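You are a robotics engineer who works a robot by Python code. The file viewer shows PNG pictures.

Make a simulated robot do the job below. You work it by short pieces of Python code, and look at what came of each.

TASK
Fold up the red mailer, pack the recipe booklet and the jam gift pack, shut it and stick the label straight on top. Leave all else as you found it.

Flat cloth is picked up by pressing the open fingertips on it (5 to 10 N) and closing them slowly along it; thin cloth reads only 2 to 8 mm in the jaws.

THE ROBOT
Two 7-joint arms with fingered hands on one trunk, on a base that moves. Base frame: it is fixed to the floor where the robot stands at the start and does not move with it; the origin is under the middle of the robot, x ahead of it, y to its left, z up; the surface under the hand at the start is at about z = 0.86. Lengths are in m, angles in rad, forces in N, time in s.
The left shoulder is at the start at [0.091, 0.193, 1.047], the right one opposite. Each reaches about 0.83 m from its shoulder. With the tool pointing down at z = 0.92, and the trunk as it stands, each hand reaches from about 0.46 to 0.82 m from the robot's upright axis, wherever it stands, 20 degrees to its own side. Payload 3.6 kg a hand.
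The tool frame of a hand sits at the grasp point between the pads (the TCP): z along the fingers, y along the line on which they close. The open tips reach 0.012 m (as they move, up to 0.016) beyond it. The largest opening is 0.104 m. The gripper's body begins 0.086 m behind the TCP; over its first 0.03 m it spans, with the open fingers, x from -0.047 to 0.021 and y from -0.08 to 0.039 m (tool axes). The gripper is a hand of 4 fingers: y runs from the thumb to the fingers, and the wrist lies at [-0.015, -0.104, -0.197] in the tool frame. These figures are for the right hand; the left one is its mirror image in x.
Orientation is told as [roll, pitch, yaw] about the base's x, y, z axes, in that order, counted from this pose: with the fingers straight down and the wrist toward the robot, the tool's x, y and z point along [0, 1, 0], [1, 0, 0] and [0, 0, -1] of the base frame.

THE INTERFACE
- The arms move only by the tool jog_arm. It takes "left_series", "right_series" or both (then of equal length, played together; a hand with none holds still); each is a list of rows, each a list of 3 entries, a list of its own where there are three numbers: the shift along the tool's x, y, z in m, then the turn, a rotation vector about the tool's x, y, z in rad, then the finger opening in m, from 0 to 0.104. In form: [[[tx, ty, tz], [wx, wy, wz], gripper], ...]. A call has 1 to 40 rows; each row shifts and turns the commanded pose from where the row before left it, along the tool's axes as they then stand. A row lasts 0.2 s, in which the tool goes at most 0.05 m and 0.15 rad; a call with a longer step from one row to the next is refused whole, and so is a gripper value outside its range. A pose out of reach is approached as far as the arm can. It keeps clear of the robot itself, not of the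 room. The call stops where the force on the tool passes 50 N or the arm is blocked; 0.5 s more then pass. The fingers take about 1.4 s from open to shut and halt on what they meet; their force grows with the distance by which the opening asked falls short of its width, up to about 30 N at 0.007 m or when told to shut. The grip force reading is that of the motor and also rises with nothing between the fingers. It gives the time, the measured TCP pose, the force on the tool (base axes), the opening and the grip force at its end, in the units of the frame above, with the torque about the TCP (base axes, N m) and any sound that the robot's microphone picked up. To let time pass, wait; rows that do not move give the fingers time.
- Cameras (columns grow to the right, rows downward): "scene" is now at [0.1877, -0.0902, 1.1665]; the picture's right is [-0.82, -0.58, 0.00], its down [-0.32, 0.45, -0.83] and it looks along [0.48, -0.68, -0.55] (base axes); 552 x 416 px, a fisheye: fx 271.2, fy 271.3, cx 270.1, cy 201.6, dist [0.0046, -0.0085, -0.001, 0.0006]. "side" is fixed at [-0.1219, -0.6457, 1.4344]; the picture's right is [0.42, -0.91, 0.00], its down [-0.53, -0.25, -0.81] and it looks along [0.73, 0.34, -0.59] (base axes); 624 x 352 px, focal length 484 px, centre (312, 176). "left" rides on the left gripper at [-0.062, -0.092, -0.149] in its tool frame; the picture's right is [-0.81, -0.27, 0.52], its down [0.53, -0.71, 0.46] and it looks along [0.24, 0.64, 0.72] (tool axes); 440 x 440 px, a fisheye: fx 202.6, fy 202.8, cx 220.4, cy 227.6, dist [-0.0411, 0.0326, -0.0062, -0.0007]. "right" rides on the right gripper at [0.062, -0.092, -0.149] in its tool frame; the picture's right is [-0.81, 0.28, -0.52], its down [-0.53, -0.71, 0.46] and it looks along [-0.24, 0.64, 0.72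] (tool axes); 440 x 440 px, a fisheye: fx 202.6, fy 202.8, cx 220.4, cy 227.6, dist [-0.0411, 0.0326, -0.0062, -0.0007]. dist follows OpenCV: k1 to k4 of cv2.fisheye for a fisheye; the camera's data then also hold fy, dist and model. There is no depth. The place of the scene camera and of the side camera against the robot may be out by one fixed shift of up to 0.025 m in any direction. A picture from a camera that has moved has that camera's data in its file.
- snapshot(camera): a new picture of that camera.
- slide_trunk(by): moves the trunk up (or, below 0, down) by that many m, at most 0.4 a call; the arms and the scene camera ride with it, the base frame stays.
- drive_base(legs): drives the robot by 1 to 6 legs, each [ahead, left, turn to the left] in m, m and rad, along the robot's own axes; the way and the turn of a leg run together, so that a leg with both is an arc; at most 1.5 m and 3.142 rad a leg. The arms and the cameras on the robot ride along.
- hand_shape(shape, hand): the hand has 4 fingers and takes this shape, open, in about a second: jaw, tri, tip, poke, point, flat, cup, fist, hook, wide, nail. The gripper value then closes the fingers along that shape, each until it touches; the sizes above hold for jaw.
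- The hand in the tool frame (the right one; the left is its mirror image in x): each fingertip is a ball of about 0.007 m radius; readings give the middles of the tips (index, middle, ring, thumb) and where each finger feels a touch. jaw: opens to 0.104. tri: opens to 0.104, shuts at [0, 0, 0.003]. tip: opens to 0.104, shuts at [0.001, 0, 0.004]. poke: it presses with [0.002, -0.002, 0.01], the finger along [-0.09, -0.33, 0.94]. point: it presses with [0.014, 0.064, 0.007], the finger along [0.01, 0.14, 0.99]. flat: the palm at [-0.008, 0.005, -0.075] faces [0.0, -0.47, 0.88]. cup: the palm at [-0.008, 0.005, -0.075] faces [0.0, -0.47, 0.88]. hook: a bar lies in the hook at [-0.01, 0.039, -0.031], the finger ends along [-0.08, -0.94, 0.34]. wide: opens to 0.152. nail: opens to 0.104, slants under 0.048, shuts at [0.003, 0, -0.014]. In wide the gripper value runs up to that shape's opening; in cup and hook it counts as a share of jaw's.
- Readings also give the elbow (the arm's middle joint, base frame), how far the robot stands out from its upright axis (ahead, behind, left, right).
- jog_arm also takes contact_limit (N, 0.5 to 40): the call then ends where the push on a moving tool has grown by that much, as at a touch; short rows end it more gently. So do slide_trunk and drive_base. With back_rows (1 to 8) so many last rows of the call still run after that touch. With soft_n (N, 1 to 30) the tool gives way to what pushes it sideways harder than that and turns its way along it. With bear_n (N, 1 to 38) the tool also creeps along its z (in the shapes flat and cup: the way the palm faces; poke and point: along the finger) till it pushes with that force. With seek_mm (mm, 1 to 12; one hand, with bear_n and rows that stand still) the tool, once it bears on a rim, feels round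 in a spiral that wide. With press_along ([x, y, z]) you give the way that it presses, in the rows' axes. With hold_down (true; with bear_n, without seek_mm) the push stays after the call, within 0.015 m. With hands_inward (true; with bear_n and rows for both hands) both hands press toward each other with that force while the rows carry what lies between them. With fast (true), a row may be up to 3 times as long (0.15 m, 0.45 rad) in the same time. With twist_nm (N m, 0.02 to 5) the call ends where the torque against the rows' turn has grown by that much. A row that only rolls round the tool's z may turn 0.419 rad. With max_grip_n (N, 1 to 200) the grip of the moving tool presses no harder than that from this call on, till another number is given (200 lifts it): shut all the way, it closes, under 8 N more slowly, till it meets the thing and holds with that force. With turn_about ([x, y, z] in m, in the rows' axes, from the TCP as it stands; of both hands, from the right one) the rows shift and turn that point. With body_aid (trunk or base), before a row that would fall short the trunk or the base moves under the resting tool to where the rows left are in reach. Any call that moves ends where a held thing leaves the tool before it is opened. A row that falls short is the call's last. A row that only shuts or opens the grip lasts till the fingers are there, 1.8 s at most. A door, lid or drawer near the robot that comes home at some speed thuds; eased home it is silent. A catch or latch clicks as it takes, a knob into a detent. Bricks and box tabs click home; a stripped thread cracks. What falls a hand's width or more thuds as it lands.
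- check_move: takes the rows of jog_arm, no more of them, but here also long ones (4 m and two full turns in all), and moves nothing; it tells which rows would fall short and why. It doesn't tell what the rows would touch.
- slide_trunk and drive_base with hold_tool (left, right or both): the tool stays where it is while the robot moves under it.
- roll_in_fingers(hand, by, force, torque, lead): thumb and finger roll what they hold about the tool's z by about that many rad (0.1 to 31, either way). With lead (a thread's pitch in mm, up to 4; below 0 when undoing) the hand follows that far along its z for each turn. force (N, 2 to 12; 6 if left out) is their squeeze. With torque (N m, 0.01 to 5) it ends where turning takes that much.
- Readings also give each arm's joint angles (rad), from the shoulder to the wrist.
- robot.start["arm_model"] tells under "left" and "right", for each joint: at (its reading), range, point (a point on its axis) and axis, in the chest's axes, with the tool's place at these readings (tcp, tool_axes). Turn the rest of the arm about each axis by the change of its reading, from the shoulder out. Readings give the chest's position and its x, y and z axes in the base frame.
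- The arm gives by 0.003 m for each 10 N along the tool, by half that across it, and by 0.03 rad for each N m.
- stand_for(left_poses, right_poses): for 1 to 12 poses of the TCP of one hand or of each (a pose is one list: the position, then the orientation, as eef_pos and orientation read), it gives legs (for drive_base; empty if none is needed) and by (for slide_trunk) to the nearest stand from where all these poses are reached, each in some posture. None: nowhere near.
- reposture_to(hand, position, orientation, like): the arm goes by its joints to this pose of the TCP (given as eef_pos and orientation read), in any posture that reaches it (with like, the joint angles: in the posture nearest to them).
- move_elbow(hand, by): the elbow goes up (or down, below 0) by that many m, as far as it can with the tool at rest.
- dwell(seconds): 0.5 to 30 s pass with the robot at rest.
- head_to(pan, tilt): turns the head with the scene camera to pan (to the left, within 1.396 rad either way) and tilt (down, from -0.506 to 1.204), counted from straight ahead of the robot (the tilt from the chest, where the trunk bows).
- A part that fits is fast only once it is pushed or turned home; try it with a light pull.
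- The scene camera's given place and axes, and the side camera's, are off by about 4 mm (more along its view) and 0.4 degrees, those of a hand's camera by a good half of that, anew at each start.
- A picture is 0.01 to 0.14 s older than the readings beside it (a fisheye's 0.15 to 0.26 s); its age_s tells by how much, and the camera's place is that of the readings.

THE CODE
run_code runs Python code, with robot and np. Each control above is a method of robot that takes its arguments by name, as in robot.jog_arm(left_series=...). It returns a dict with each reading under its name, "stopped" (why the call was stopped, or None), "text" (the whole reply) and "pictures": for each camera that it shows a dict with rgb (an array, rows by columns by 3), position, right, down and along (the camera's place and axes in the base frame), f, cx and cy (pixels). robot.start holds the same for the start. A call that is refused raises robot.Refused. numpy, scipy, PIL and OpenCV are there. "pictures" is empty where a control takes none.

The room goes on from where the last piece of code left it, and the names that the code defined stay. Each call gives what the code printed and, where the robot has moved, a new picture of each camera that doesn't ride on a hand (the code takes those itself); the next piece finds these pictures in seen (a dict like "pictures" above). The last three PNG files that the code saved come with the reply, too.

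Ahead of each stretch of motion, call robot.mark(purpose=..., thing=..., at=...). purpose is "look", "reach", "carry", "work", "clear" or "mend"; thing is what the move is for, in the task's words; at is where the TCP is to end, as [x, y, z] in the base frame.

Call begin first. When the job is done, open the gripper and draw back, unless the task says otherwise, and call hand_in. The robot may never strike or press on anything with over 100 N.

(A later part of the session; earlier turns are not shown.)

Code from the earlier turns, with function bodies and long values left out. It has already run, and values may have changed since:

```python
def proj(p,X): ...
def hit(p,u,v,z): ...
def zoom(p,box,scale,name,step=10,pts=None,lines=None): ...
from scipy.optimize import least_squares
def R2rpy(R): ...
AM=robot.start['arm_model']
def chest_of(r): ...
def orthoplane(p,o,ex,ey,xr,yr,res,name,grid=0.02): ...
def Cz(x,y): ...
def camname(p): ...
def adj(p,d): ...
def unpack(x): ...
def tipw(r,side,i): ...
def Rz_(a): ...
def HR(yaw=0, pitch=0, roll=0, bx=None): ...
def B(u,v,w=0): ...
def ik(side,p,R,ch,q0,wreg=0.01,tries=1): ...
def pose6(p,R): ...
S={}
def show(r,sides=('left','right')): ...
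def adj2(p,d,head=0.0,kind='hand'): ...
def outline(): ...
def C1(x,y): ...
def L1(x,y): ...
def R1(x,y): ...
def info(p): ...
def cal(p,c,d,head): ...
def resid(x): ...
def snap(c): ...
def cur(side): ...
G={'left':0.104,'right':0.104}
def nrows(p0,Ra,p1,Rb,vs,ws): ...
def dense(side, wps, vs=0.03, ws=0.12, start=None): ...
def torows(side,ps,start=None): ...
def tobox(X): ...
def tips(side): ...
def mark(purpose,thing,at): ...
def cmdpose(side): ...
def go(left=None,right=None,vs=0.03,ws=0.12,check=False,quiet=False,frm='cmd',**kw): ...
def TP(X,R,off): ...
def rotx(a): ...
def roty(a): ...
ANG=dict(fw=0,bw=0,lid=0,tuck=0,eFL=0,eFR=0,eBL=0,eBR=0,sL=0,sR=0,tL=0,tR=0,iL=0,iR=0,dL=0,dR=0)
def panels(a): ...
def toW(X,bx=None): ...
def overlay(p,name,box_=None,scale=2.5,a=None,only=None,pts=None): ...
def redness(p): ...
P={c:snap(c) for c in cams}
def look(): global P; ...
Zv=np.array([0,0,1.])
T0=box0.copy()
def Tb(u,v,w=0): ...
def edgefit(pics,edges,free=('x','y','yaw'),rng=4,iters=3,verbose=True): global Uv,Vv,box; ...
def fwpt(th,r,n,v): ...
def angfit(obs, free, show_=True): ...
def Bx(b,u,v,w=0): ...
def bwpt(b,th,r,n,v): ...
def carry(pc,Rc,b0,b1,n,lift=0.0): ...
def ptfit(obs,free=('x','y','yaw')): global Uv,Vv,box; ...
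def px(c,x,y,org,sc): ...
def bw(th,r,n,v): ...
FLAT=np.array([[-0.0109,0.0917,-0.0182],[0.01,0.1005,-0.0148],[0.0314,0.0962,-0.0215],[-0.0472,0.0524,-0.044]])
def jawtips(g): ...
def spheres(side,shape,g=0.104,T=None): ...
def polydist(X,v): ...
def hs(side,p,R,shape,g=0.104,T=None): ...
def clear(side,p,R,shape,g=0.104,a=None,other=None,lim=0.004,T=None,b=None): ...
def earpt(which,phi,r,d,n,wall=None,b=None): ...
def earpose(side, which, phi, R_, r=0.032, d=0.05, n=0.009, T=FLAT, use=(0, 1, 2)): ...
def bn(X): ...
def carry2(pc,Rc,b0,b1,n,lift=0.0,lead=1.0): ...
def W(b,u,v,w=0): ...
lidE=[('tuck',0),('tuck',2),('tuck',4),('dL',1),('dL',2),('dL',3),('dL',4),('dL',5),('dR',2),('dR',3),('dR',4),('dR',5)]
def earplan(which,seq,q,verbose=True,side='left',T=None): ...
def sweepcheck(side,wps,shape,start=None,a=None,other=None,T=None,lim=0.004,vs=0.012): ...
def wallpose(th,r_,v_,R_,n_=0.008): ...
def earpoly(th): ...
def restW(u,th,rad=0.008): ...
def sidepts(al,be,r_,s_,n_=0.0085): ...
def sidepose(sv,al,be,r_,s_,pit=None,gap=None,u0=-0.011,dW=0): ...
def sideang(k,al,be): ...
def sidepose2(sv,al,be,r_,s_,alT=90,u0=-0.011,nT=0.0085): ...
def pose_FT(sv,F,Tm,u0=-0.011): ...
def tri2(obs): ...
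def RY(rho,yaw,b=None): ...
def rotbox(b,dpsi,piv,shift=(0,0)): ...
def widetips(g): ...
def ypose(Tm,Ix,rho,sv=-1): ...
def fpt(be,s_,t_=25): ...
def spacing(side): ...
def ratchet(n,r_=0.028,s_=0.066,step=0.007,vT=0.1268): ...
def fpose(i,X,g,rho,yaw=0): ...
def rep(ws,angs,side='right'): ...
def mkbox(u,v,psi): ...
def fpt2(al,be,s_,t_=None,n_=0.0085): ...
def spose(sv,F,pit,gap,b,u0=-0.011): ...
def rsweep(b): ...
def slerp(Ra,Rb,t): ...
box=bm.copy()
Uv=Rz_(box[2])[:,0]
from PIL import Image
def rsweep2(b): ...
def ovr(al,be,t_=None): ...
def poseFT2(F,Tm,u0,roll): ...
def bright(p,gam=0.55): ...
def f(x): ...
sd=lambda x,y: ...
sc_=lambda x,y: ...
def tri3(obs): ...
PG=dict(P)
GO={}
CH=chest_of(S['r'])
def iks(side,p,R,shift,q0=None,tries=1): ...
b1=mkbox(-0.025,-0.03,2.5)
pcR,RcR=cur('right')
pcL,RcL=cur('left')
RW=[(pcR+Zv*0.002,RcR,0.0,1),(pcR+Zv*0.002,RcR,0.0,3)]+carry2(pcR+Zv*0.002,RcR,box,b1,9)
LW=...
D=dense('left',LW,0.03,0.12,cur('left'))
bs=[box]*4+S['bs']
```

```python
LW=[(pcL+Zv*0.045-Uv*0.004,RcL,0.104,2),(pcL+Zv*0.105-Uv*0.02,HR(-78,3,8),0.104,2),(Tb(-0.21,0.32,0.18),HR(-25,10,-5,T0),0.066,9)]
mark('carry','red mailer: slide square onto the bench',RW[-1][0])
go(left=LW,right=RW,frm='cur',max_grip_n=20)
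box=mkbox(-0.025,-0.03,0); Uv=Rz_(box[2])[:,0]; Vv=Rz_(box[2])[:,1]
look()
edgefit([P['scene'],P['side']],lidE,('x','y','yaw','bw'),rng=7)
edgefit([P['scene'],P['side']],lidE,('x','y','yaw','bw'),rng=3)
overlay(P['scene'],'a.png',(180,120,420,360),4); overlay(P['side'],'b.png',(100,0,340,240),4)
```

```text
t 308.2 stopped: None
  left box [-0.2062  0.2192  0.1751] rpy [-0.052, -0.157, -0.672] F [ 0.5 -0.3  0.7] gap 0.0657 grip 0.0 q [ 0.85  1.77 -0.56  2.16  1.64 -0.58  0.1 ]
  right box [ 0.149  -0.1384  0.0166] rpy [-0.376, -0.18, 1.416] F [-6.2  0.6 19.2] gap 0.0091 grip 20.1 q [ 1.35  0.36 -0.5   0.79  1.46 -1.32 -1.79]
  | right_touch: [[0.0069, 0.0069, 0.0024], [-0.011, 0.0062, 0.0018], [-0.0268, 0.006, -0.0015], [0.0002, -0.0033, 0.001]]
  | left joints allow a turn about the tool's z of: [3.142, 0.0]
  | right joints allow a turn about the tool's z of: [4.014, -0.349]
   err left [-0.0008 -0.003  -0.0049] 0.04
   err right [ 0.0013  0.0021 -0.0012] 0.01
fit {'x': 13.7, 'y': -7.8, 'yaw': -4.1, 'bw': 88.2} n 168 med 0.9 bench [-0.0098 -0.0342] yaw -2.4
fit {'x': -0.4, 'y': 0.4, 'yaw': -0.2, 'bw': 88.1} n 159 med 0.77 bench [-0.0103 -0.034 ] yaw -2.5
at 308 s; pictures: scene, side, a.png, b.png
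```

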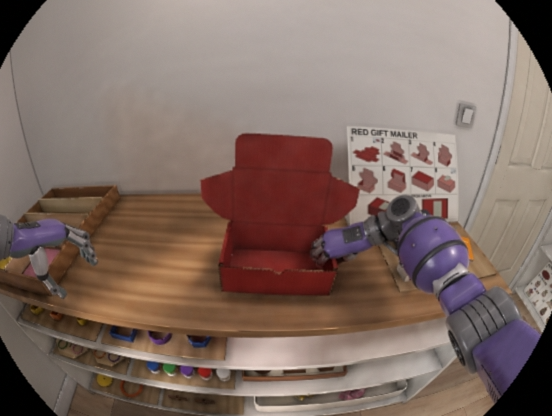

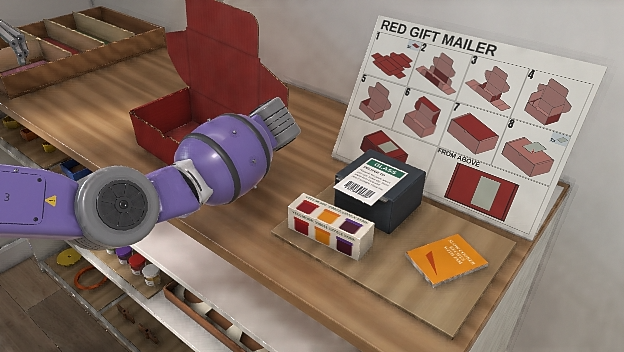

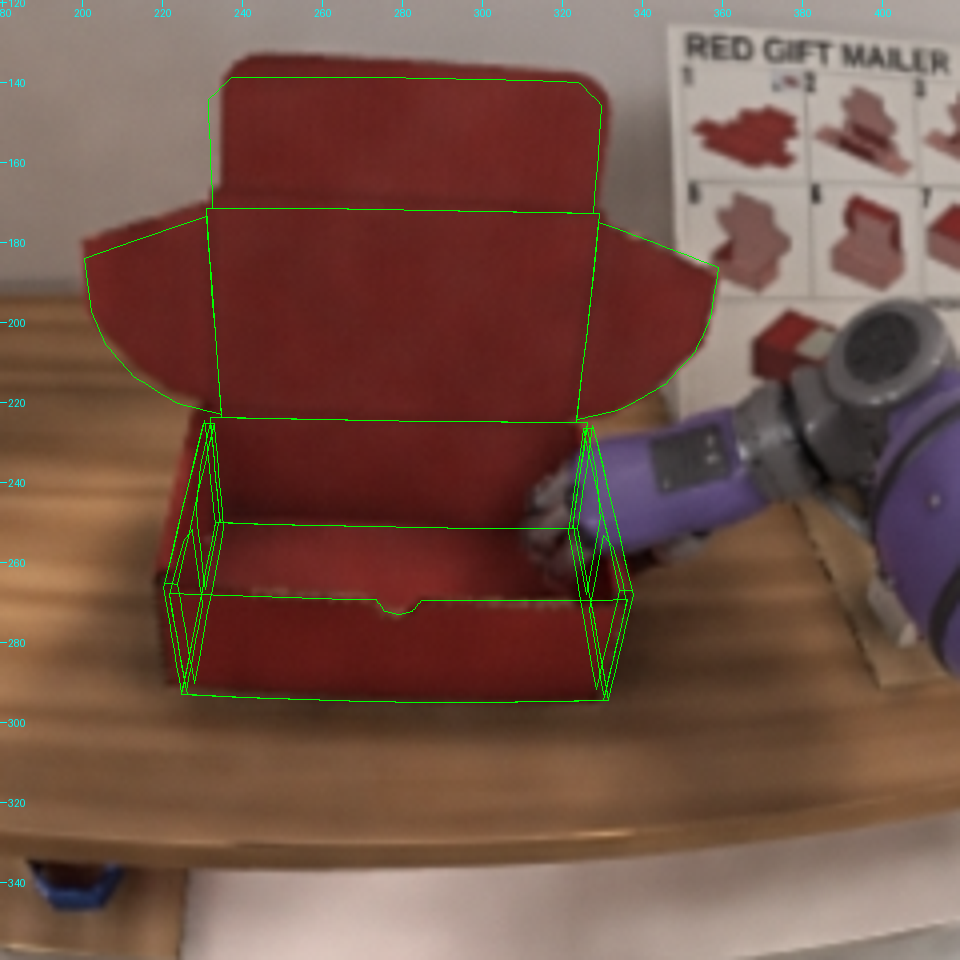

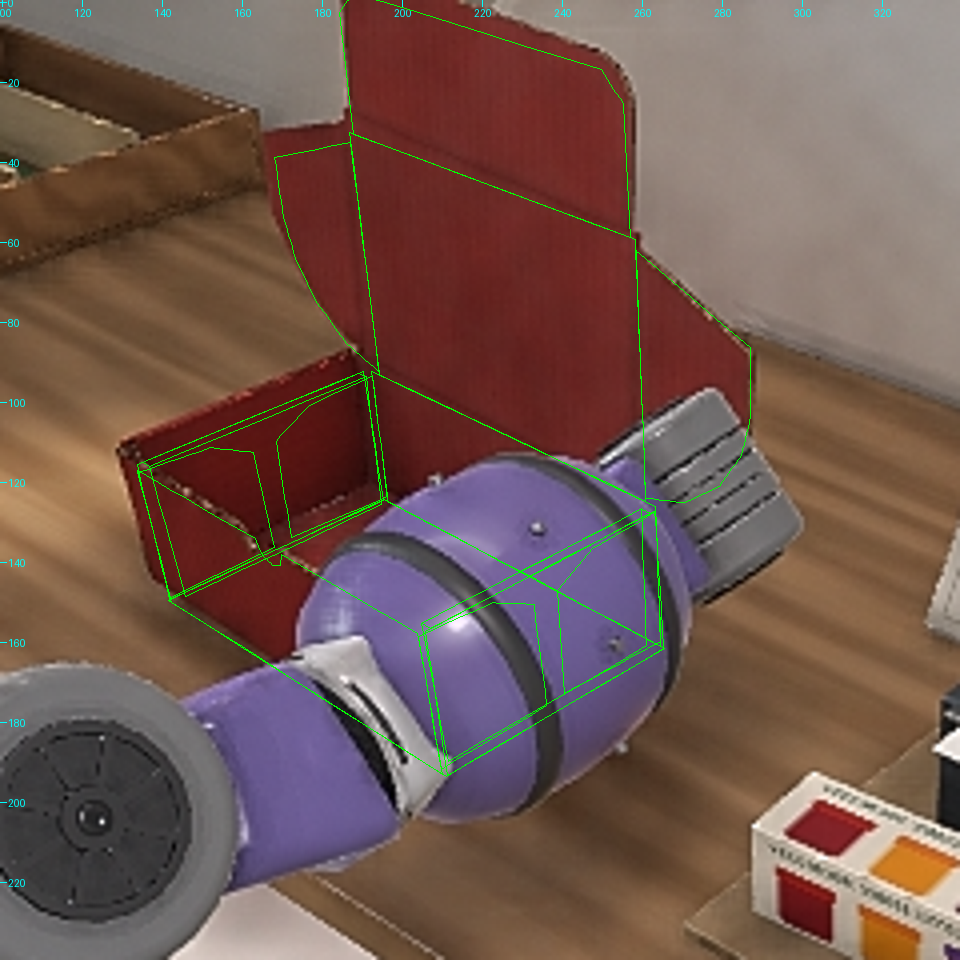

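```python
pcR,RcR=cur('right')
up=-RcR[:,2]*0.5+Zv*0.5; up/=up[2]
Rbk=HR(63.5,0,0,T0)
RW=[(pcR+up*0.006,RcR,0.014,2),(pcR+up*0.015,RcR,0.032,2),(pcR+up*0.095,HR(88,8,-15),0.04,3),(Tb(-0.10,-0.35,0.165),Rbk,0.094,7)]
sweepcheck('right',RW[1:],'jaw',lim=0.003)
mark('clear','red mailer',RW[2][0])
go(right=RW[:3],frm='cur',quiet=True)
mark('reach','recipe booklet',Tb(0.01,-0.57,0.165))
go(right=RW[3:],quiet=True)
hd=S['r']['robot x, y, heading'][2]; d=Rz_(T0[2]-hd)@np.array([0.11,-0.22,0])
r=robot.drive_base(legs=[[float(d[0]),float(d[1]),0.0]]); show(r); print(r['robot x, y, heading'], bn(cur('right')[0]).round(3))
look()
edgefit([P['scene'],P['side']],lidE,('x','y','yaw','bw'),rng=7)
edgefit([P['scene'],P['side']],lidE,('x','y','yaw','bw'),rng=3)
overlay(P['side'],'b.png',(100,0,340,240),4)
Image.fromarray(P['right']['rgb']).resize((1100,1100),Image.LANCZOS).save('c.png')
```

```text
err right [-0.0018  0.001  -0.0131] 0.011
   err right [-0.0024  0.0001 -0.0008] 0.009
t 315.6 stopped: None
  left box [-0.0946  0.1221  0.1742] rpy [-0.051, -0.155, -0.678] F [ 0.2  0.6 -0.2] gap 0.0657 grip 0.1 q [ 0.85  1.77 -0.56  2.16  1.64 -0.58  0.09]
  right box [ 0.039  -0.5405  0.1632] rpy [-0.004, -0.007, 0.857] F [-0.7 -0.   0.5] gap 0.0941 grip 0.0 q [ 1.38  0.84 -0.39  1.21  1.48 -1.68 -0.98]
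[0.0007, -0.1337, -0.266] [ 0.005 -0.576  0.163]
fit {'x': -6.4, 'y': 4.5, 'yaw': 3.2, 'bw': 87.5} n 187 med 0.41 bench [-0.0176 -0.0312] yaw -0.6
fit {'x': -0.1, 'y': -0.0, 'yaw': 0.0, 'bw': 87.5} n 188 med 0.39 bench [-0.0176 -0.0312] yaw -0.6
at 316 s; pictures: scene, side, b.png, c.png
```

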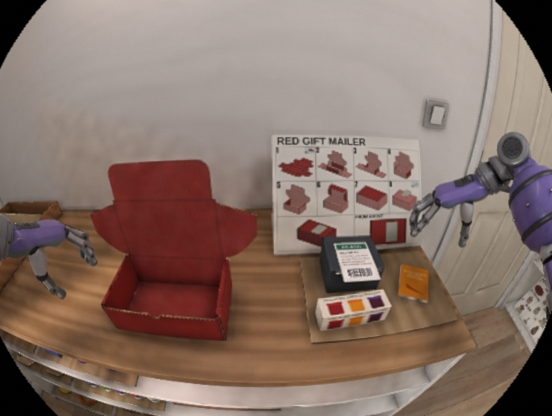

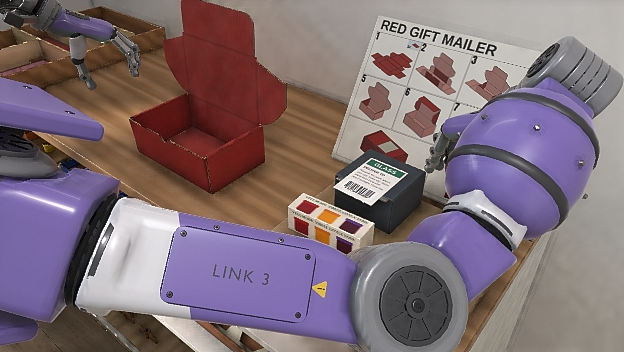

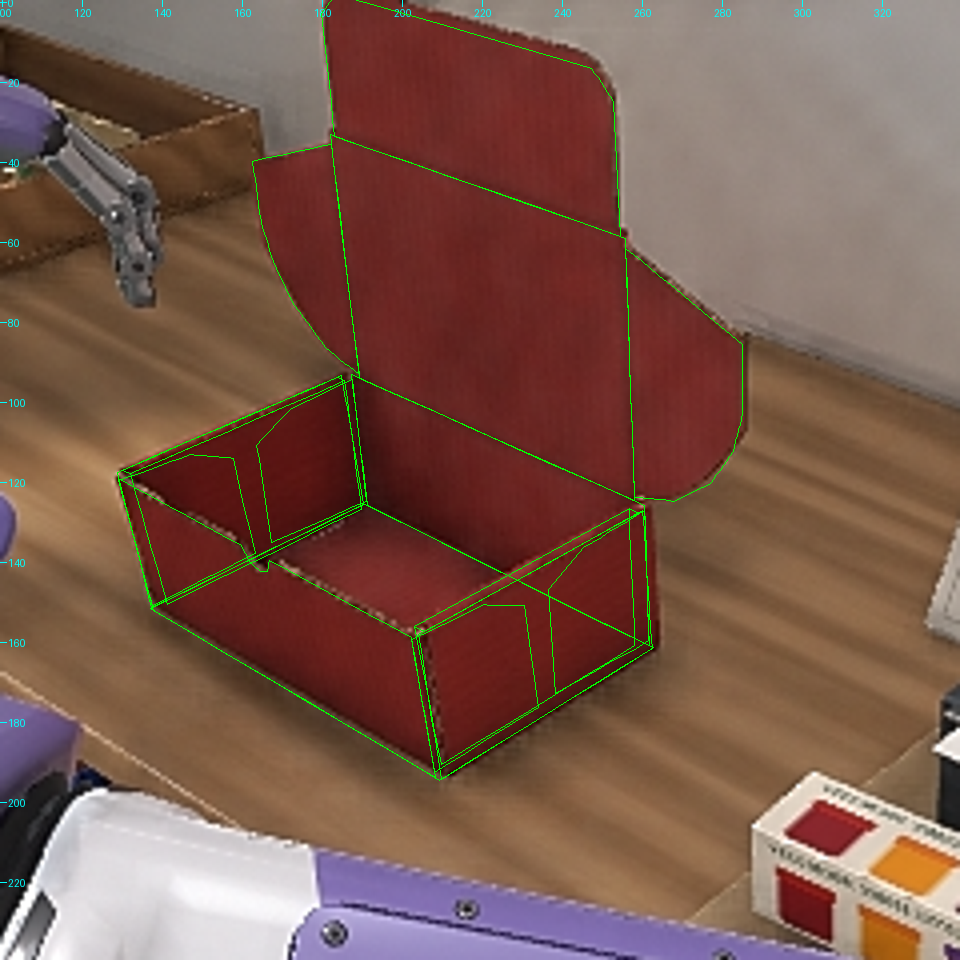

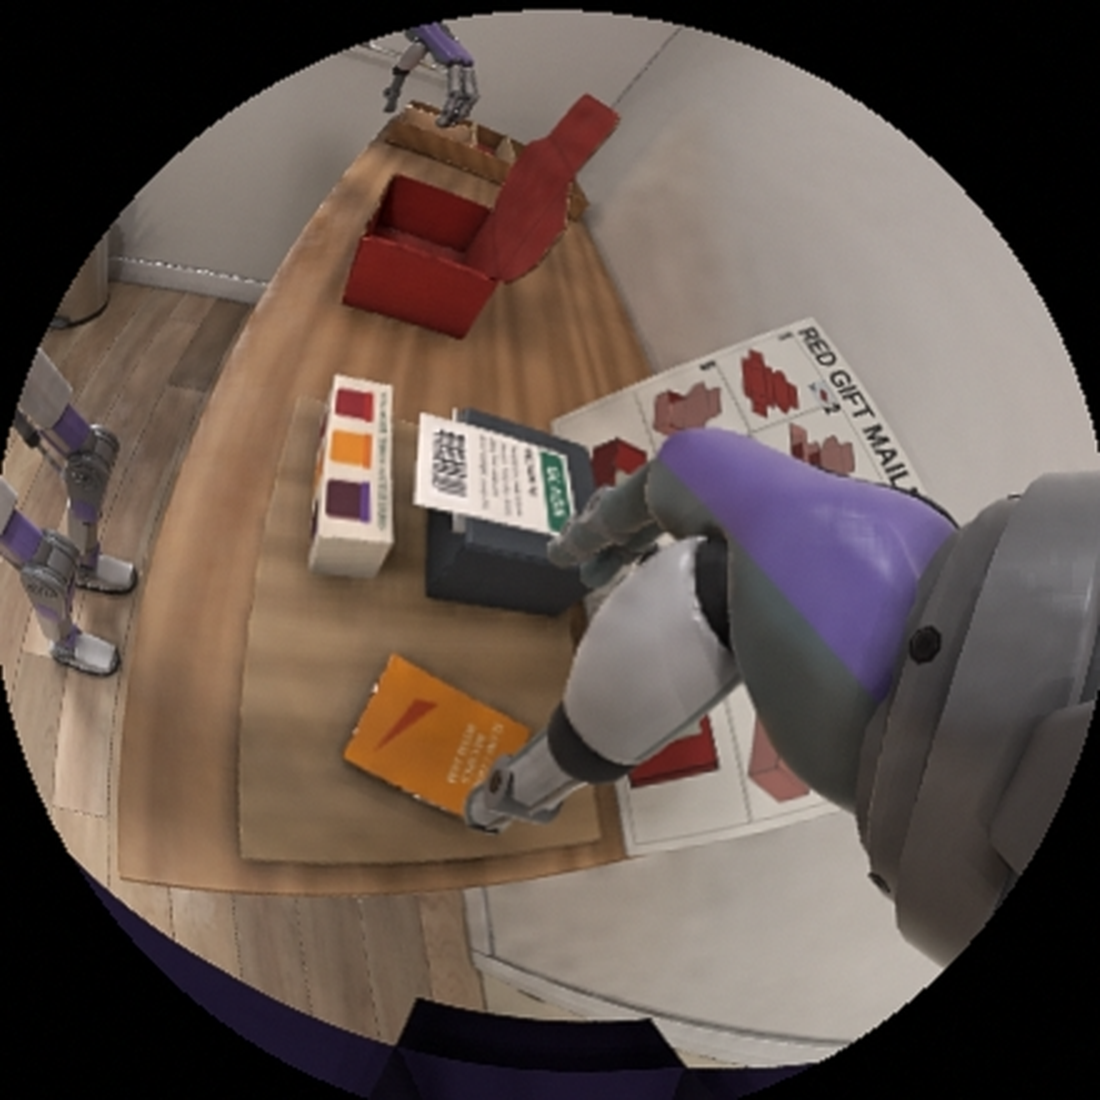

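```python
PH=dict(P)
zoom(P['right'],(115,140,255,345),5.5,'a.png',step=10,pts=list(GO.values()))
zoom(P['scene'],(295,225,445,350),8,'b.png',step=10,pts=list(GO.values()))
```

```text
at 316 s; pictures: a.png, b.png
```

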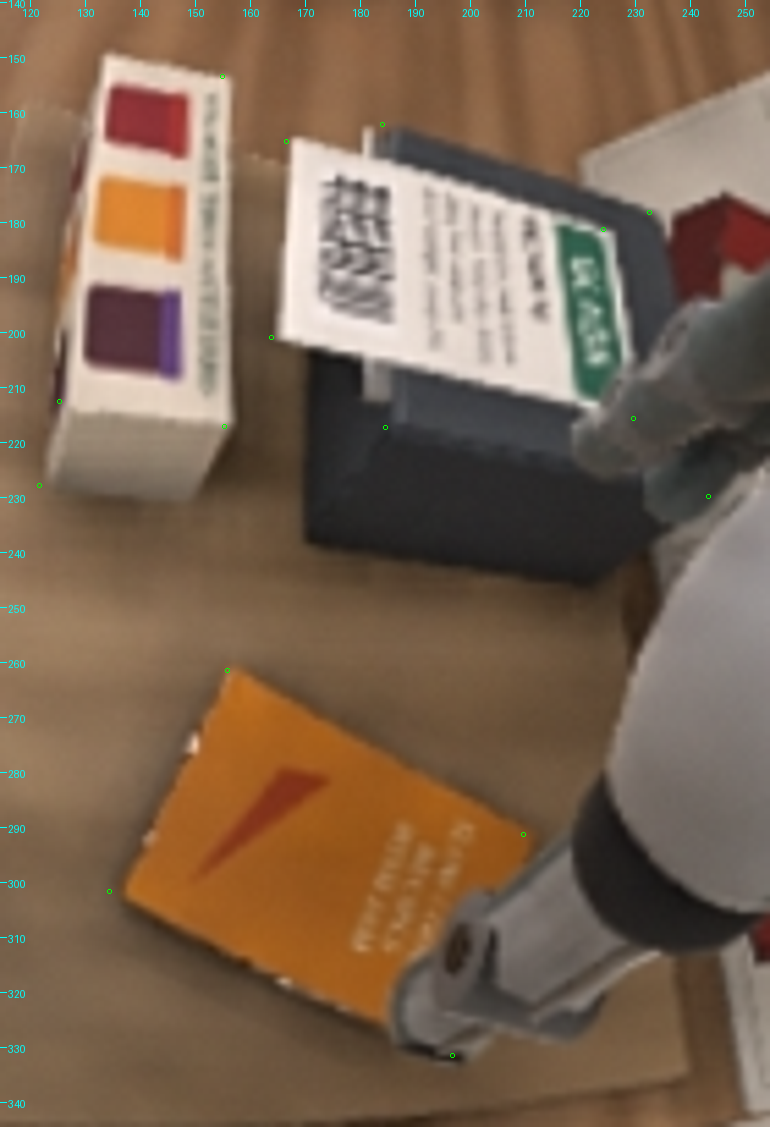

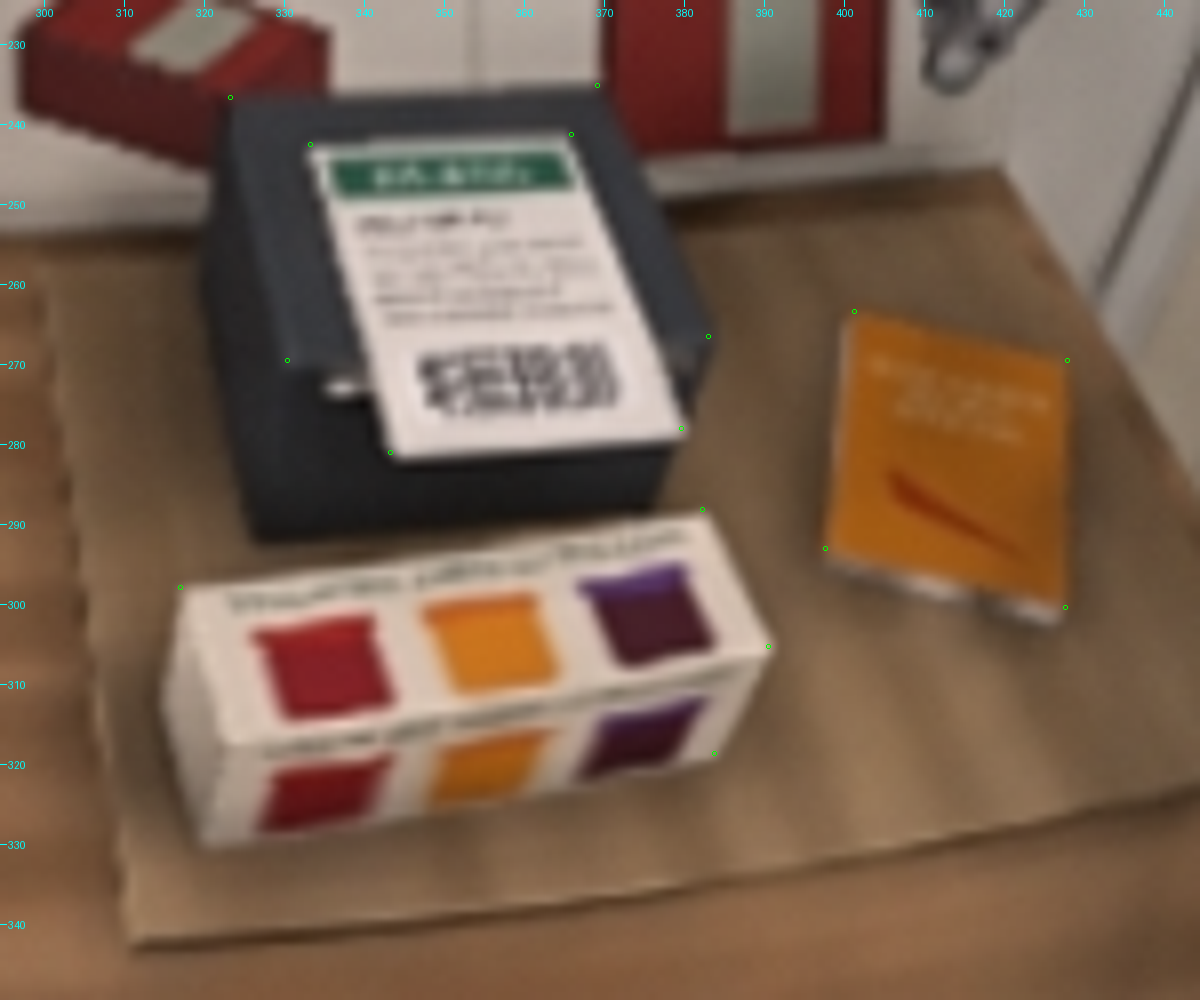

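```python
rg=lambda x,y:px(0,x,y,(115,140),5.5); s2=lambda x,y:px(0,x,y,(295,225),8)
VW={'sd':(PG['side'],sd),'s1':(PG['scene'],sc_),'s2':(PH['scene'],s2),'rg':(PH['right'],rg)}
def corner(x,n):
    u,v,psi,a,b,w0,w1=x
    su=-1 if n[0]=='F' else 1; sv=1 if n[1]=='L' else -1
    q=Rz_(np.radians(psi))@np.array([su*a/2,sv*b/2,0]); return Tb(u+q[0],v+q[1],w0 if n.endswith('b') else w1)
def cub(obs,x0,wt={'sd':1,'s1':.7,'s2':1,'rg':1.5}):
    f=lambda x:np.concatenate([(proj(VW[c][0],corner(x,n))-VW[c][1](*uv))*wt[c] for c,n,uv in obs]+[(x-np.array(x0))*0.5*np.array([1,1,0,1,1,1,1])])
    s=least_squares(f,x0); print(s.x.round(4),'rms',np.sqrt(np.mean(s.fun**2)).round(2)); return s.x
BK=cub([('sd','FL',(682,611)),('sd','BL',(938,520)),('sd','BR',(1091,663)),('sd','FR',(816,771)),('sd','FRb',(818,787)),('sd','BRb',(1089,678)),('sd','FLb',(679,626)),
 ('s1','FL',(737,535)),('s1','BL',(710,343)),('s1','BR',(890,385)),('s1','FR',(935,580)),
 ('s2','FL',(830,551)),('s2','BL',(856,314)),('s2','BR',(1073,364)),('s2','FR',(1066,610)),('s2','FRb',(1056,628)),
 ('rg','FL',(233,666)),('rg','BL',(537,835)),('rg','FR',(123,893))],[0.024,-0.578,-26.5,0.102,0.074,0.003,0.012])
JM=cub([('sd','BL',(167,314)),('sd','FL',(90,382)),('sd','FR',(448,545)),('sd','BR',(524,467)),('sd','FLb',(91,488)),('sd','FRb',(442,653)),('sd','BRb',(516,572)),
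 ('s1','BL',(285,540)),('s1','BR',(668,472)),('s1','FR',(750,578)),('s1','FRb',(690,697)),
 ('s2','BL',(183,587)),('s2','BR',(708,513)),('s2','FR',(775,652)),('s2','FL',(226,745)),('s2','FLb',(203,850)),('s2','FRb',(720,757)),('s2','BLb',(162,700)),
 ('rg','FL',(104,53)),('rg','BL',(231,78)),('rg','BR',(235,424)),('rg','FR',(66,408)),('rg','FRb',(44,490)),('rg','BRb',(190,502))],[-0.047,-0.399,4.6,0.047,0.14,0.003,0.052])
LB=cub([('sd','BL',(507,139)),('sd','BR',(692,217)),('sd','FR',(505,380)),('sd','FL',(318,287)),('s1','BL',(297,167)),('s1','BR',(503,160)),('s1','FR',(660,388)),('s1','FL',(445,418)),
 ('s2','BL',(308,146)),('s2','BR',(572,134)),('s2','FR',(690,434)),('s2','FL',(393,462)),('rg','FL',(293,137)),('rg','FR',(278,340)),('rg','BL',(613,233))],[0.043,-0.417,0,0.112,0.076,0.08,0.08])
DS=cub([('sd','BL',(502,95)),('sd','BR',(779,210)),('sd','FR',(612,360)),('sd','FL',(328,222)),('sd','FRb',(596,520)),('sd','BRb',(757,368)),('s2','BL',(232,98)),('s2','BR',(602,87)),('s2','FR',(712,342)),('s2','FL',(288,366)),('s2','FLb',(253,546)),('rg','FL',(392,126)),('rg','FR',(394,428)),('rg','FRb',(305,543))],[0.073,-0.417,0,0.106,0.115,0.003,0.08])
```

```text
[ 2.60000e-02 -5.78600e-01 -2.65569e+01  1.04500e-01  7.44000e-02
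  7.50000e-03  1.54000e-02] rms 0.59
[-0.0453 -0.3993  4.5242  0.0469  0.1393  0.0079  0.0552] rms 0.57
[ 0.0454 -0.4183 -0.981   0.1153  0.077   0.08    0.0824] rms 0.68
[ 0.0746 -0.4184 -1.0202  0.1057  0.1158  0.0091  0.0805] rms 0.62
at 316 s; pictures: none, as the robot has not moved
```

```python
Rbk=HR(90+BK[2],1,0,T0); c_=Tb(BK[0],BK[1],0)+Rbk[:,0]*0.003
mark('reach','recipe booklet',c_+Zv*0.018)
go(right=[(c_+Zv*0.075,Rbk,0.092,3),(c_+Zv*0.030,Rbk,0.092,3)],quiet=True)
p1=snap('right')
def outline(x,top=True):
    return np.array([corner(x,n+('' if top else 'b')) for n in ('FL','BL','BR','FR','FL')])
zoom(p1,(90,140,330,400),4,'a.png',step=20,lines=[outline(BK)],pts=[tipw(S['r'],'right',i) for i in range(4)])
print(S['r']['right_fingertips'],[bn(tipw(S['r'],'right',i)).round(4) for i in range(4)])
```

```text
err right [-0.0009 -0.0003  0.    ] 0.006
[[0.0061, 0.0529, 0.0036], [-0.0107, 0.0524, 0.0039], [-0.0277, 0.0535, 0.0008], [-0.0009, -0.0536, 0.0029]] [array([ 0.0408, -0.5274,  0.0276]), array([ 0.0556, -0.5354,  0.0273]), array([ 0.0713, -0.5422,  0.0304]), array([-0.0009, -0.6257,  0.0259])]
at 318 s; pictures: scene, side, a.png
```

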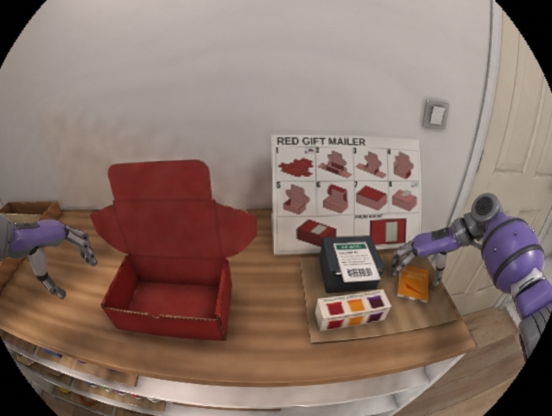

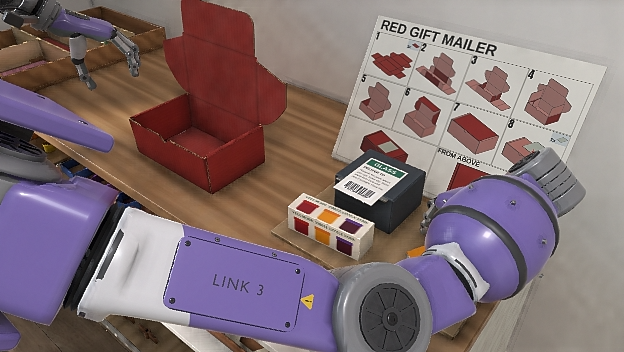

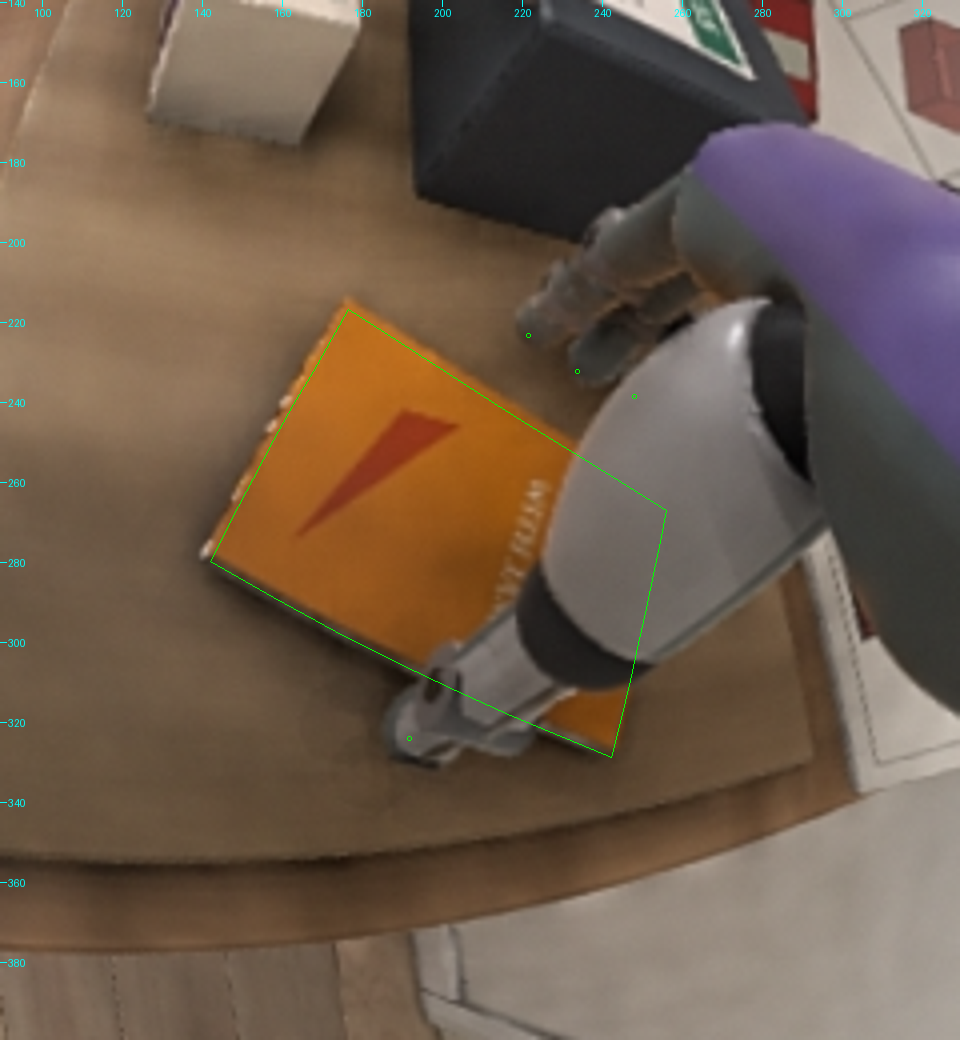

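```python
Rbk=HR(90+BK[2],0.2,0,T0); c_=Tb(BK[0],BK[1],0)+Rbk[:,0]*0.003+Rbk[:,1]*0.0015
go(right=[(c_+Zv*0.021,Rbk,0.092,2),(c_+Zv*0.011,Rbk,0.092,4)],contact_limit=2.5)
print([bn(tipw(S['r'],'right',i)).round(4) for i in range(4)])
```

```text
t 319.8 stopped: stopped in row 6 (right hand): the force on the tool changed by as much as was asked; the commanded pose now lies on the row's line, as far along as the tool got
  left box [-0.0836  0.1225  0.1742] rpy [-0.051, -0.155, -0.678] F [-0.1  0.9  0. ] gap 0.0657 grip 0.1 q [ 0.85  1.76 -0.56  2.16  1.64 -0.58  0.09]
  right box [ 0.0467 -0.5426  0.016 ] rpy [-0.001, -0.005, 0.867] F [-0.7 -1.5  2.3] gap 0.0929 grip 0.0 q [ 1.24  0.71 -0.42  0.94  1.4  -1.46 -1.27]
  | right_touch: [-, [-0.0093, 0.0543, 0.0115], -, -]
  | right joints allow a turn about the tool's z of: [3.491, -0.349]
  | stopped in row 6 (right hand): the force on the tool changed by as much as was asked; the commanded pose now lies on the row's line, as far along as the tool got
   err right [-0.0008  0.0016  0.005 ] 0.007
[array([ 0.041 , -0.5241,  0.0127]), array([ 0.0559, -0.532 ,  0.0124]), array([ 0.0716, -0.5385,  0.0155]), array([ 4.000e-04, -6.228e-01,  1.280e-02])]
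at 320 s; pictures: scene, side
```

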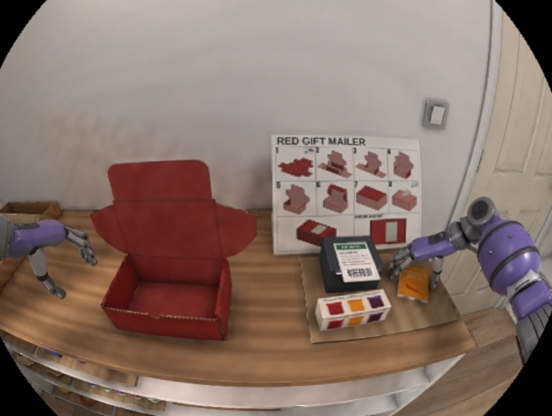

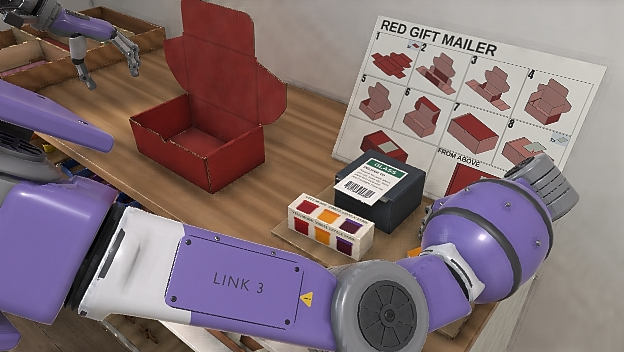

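```python
mark('reach','recipe booklet',cur('right')[0])
r=robot.jog_arm(right_series=[[[0,0,0],[0,0,0],0.0]],max_grip_n=10,bear_n=2.5); G['right']=0.0; show(r,('right',))
print([bn(tipw(S['r'],'right',i)).round(4) for i in range(4)])
if r['right_finger_gap']>0.06:
    pc,Rc=cur('right'); mark('carry','recipe booklet',B(0,0,0.015))
    go(right=[(pc+Zv*0.008,Rc,0.0,1),(pc+Zv*0.035,Rc,0.0,2)],frm='cur')
p1=snap('right'); zoom(p1,(90,140,330,400),4,'a.png',step=20,lines=[outline(BK)],pts=[tipw(S['r'],'right',i) for i in range(4)])
zoom(snap('scene'),(370,220,480,330),8,'b.png')
```

```text
t 321.1 stopped: None
  right box [ 0.0467 -0.5424  0.0157] rpy [0.001, -0.005, 0.867] F [0.  1.8 1.2] gap 0.0758 grip 1.1 q [ 1.24  0.71 -0.42  0.94  1.4  -1.46 -1.27]
  | right_touch: [-, [-0.0089, 0.0412, 0.0089], -, [0.0002, -0.0388, 0.0033]]
  | right joints allow a turn about the tool's z of: [3.491, -0.349]
[array([ 0.0382, -0.5312,  0.0114]), array([ 0.0518, -0.5399,  0.0127]), array([ 0.0664, -0.5484,  0.0156]), array([ 0.0026, -0.616 ,  0.0126])]
t 322.2 stopped: None
  left box [-0.0834  0.1226  0.1743] rpy [-0.046, -0.157, -0.676] F [-0.1 -0.3  0.1] gap 0.0657 grip 0.1 q [ 0.85  1.77 -0.56  2.16  1.64 -0.58  0.09]
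  right box [ 0.0473 -0.5424  0.0506] rpy [0.003, -0.003, 0.865] F [-0.2 -0.4 -0.6] gap 0.0705 grip 9.9 q [ 1.27  0.74 -0.41  1.01  1.41 -1.52 -1.2 ]
  | right_touch: [[0.0065, 0.0363, 0.0053], [-0.0111, 0.037, 0.0045], -, [0.0007, -0.0374, 0.0038]]
  | right joints allow a turn about the tool's z of: [2.618, -0.524]
   err right [ 0.0006  0.0001 -0.0001] 0.003
at 322 s; pictures: scene, side, a.png, b.png
```

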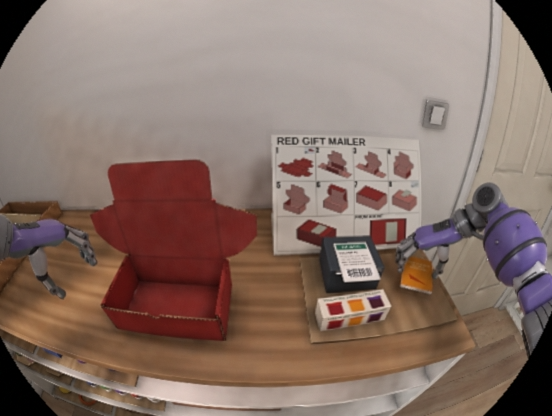

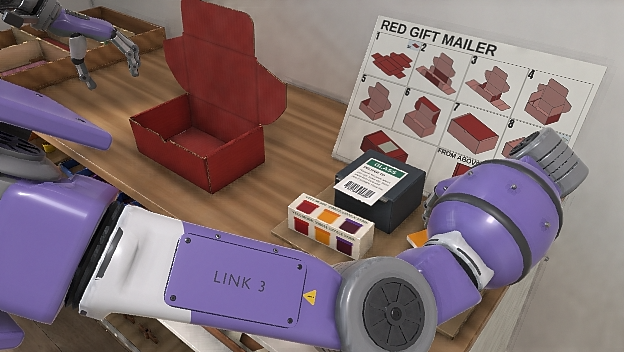

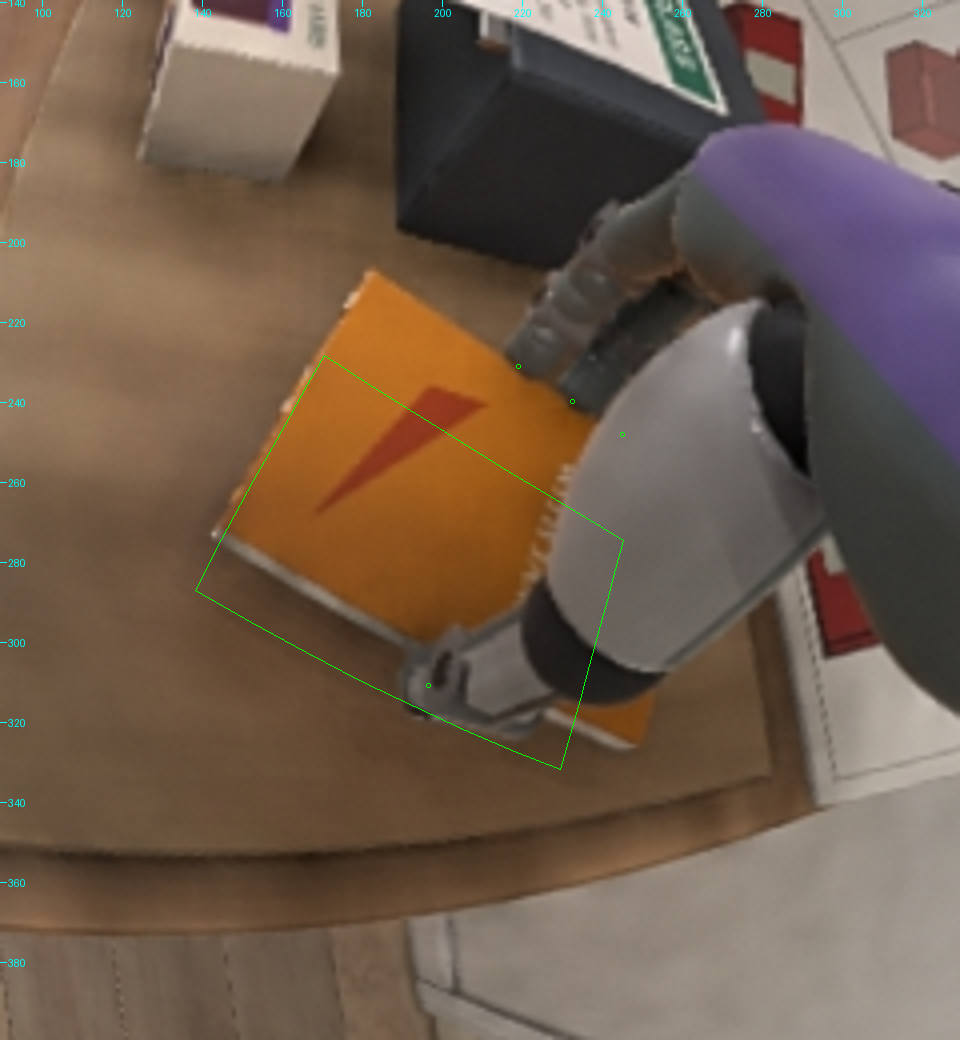

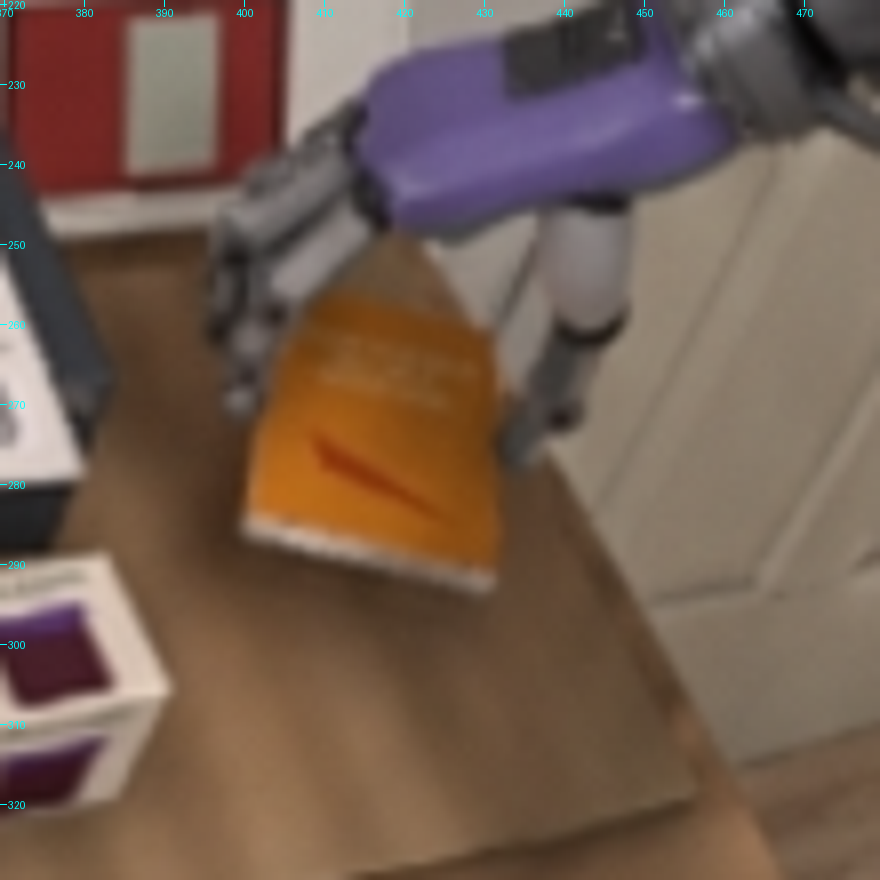

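```python
ANG['fw']=88
pc,Rc=cur('right')
for yaw,roll,u in [(90,0,0.003),(88,-8,0.003),(82,-6,0.003),(0,0,-0.004)]:
    R_=HR(yaw,0,roll); p_=B(u,0,0.012)
    print(yaw,roll,clear('right',p_,R_,'jaw',0.085,lim=0.02),'|',clear('right',p_+Zv*0.1,R_,'jaw',0.085,lim=0.02))
    go(right=[(Tb(0.0,-0.53,0.135),Rc,0.0),(B(-0.015,-0.05,0.13),R_,0.0),(p_,R_,0.0)],check=True,frm='cur',vs=0.04)
    q,e,er,m,pts=ik('right',p_,R_,chest_of(S['r']),np.array(S['r']['right_joint angles'])); print(q.round(2),round(e,4),round(m,2),[tobox(x).round(3) for x in pts[3:]])
```

```text
90 0 base:index -1; lid:wrist 13; tuck:wrist 14; dR:wrist 13; BENCH:index 2 | tuck:wrist 20
19 rows: every row is in reach
right 
[ 1.54 -0.17 -1.2   0.78  1.41 -1.07 -0.83] 0.0 0.23 [array([-0.186, -0.309,  0.233]), array([-0.108, -0.254,  0.214]), array([ 0.018, -0.105,  0.209]), array([ 0.018, -0.071,  0.165])]
88 -8 base:index -2; BENCH:index 1 | 
19 rows: every row is in reach
right 
[ 1.46 -0.1  -1.17  1.02  1.15 -1.03 -0.66] 0.0 0.3 [array([-0.192, -0.332,  0.208]), array([-0.122, -0.267,  0.196]), array([-0.013, -0.104,  0.209]), array([-0.006, -0.071,  0.166])]
82 -6 base:index -1; BENCH:index 1 | 
19 rows: every row is in reach
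right 
[ 1.45 -0.1  -1.16  1.04  1.09 -1.03 -0.52] 0.0 0.31 [array([-0.193, -0.333,  0.206]), array([-0.124, -0.266,  0.194]), array([-0.017, -0.103,  0.21 ]), array([-0.008, -0.071,  0.166])]
0 0 base:index -1; fw:thumb 10; bw:ring 7; BENCH:index 2 | lid:ring 12
19 rows: every row is in reach
right 
[ 1.46 -0.24 -1.38  1.15  0.35 -1.46  1.33] 0.0 0.17 [array([-0.204, -0.288,  0.209]), array([-0.158, -0.204,  0.198]), array([-0.108, -0.015,  0.209]), array([-0.075, -0.015,  0.165])]
at 322 s; pictures: scene, side
```

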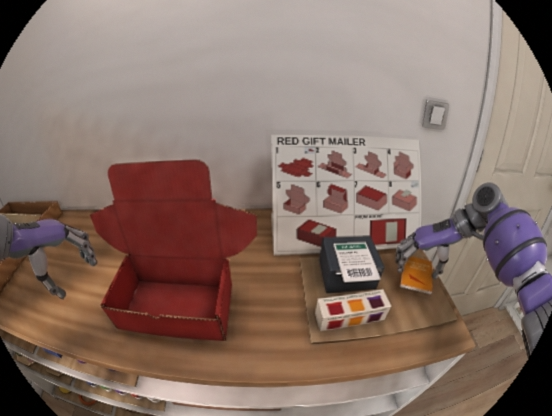

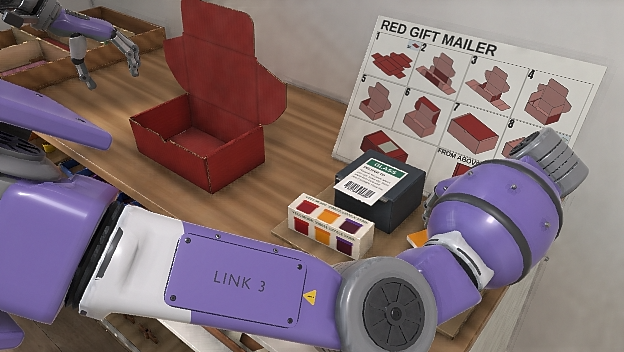

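```python
pc,Rc=cur('right'); R_=HR(88,0,-8); p_=B(0.004,0,0.0)
WPs=[(Tb(0.005,-0.555,0.115),HR(66,0,-2,T0),0.0,2),(Tb(-0.015,-0.50,0.135),HR(70,0,-3,T0),0.0,2),(B(-0.02,-0.14,0.135),HR(84,0,-7),0.0,8),(B(-0.008,-0.04,0.13),R_,0.0,3),(B(0,-0.004,0.105),R_,0.0,2),(p_+Zv*0.028,R_,0.0,4)]
sweepcheck('right',WPs,'jaw',other=hs('left',*cur('left'),'jaw',0.066),T=np.array(S['r']['right_fingertips'])*[-1,1,1],lim=0.01)
mark('carry','recipe booklet',p_+Zv*0.012)
go(right=WPs,frm='cur',quiet=True)
print(S['r']['right_finger_gap'],S['r']['right_wrist_force'])
go(right=[(p_+Zv*0.018,R_,0.0,2),(p_+Zv*0.008,R_,0.0,4)],frm='cur',contact_limit=2.5)
look(); Image.fromarray(P['right']['rgb']).resize((880,880),Image.LANCZOS).save('a.png')
overlay(P['scene'],'b.png',(80,140,300,360),4,only=['base','fw','lid'])
```

```text
stopped stopped in row 17 (right hand): the held thing left the tool; the commanded pose is now the measured one
   err right [-0.012  -0.045   0.1056] 0.008
0.0379 [-0.6, -0.7, 0.4]
Traceback (most recent call last):
  File "code141", line 8, in <module>
    go(right=[(p_+Zv*0.018,R_,0.0,2),(p_+Zv*0.008,R_,0.0,4)],frm='cur',contact_limit=2.5)
    ~~^^^^^^^^^^^^^^^^^^^^^^^^^^^^^^^^^^^^^^^^^^^^^^^^^^^^^^^^^^^^^^^^^^^^^^^^^^^^^^^^^^^
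  File "code18", line 12, in go
    r=robot.jog_arm(**args,**kw)
Refused: row 1 steps farther than a row can; nothing moved
at 326 s; pictures: scene, side
```

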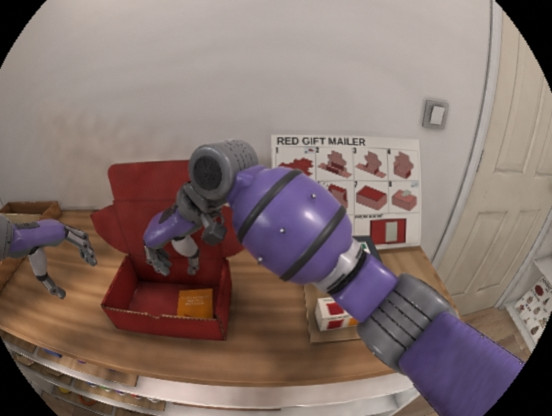

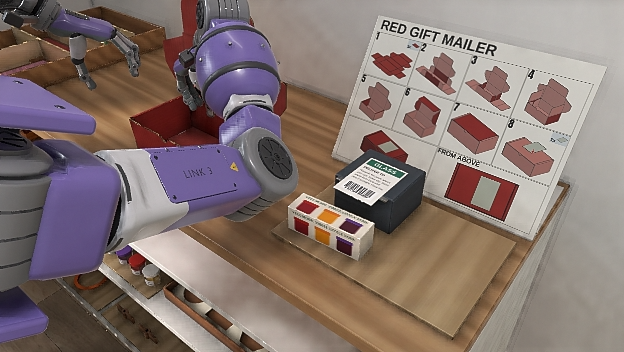

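```python
show(S['r'])
look()
edgefit([P['scene'],P['side']],lidE,('x','y','yaw','bw'),rng=4)
overlay(P['scene'],'b.png',(90,230,250,350),7,only=['base','fw'])
zoom(bright(P['right'],0.7),(100,130,330,380),4.5,'a.png',step=10,lines=[toW(np.vstack([panels(ANG)['base'],panels(ANG)['base'][:1]]))])
Image.fromarray(P['left']['rgb']).resize((880,880),Image.LANCZOS).save('c.png')
```

```text
t 325.8 stopped: stopped in row 17 (right hand): the held thing left the tool; the commanded pose is now the measured one
  left box [-0.0844  0.1226  0.175 ] rpy [-0.048, -0.157, -0.678] F [0.1 0.  0.5] gap 0.0657 grip 0.1 q [ 0.85  1.77 -0.56  2.16  1.64 -0.58  0.09]
  right box [-0.008  -0.045   0.1336] rpy [-0.133, -0.002, 1.274] F [-0.4 -0.8  0.4] gap 0.0379 grip 0.1 q [ 1.47 -0.02 -0.86  1.36  1.04 -1.43 -0.54]
  | right joints allow a turn about the tool's z of: [1.92, -0.873]
  | stopped in row 17 (right hand): the held thing left the tool; the commanded pose is now the measured one
fit {'x': -0.5, 'y': -0.4, 'yaw': 0.8, 'bw': 87.0} n 109 med 0.28 bench [-0.0181 -0.0317] yaw -0.1
at 327 s; pictures: b.png, a.png, c.png
```

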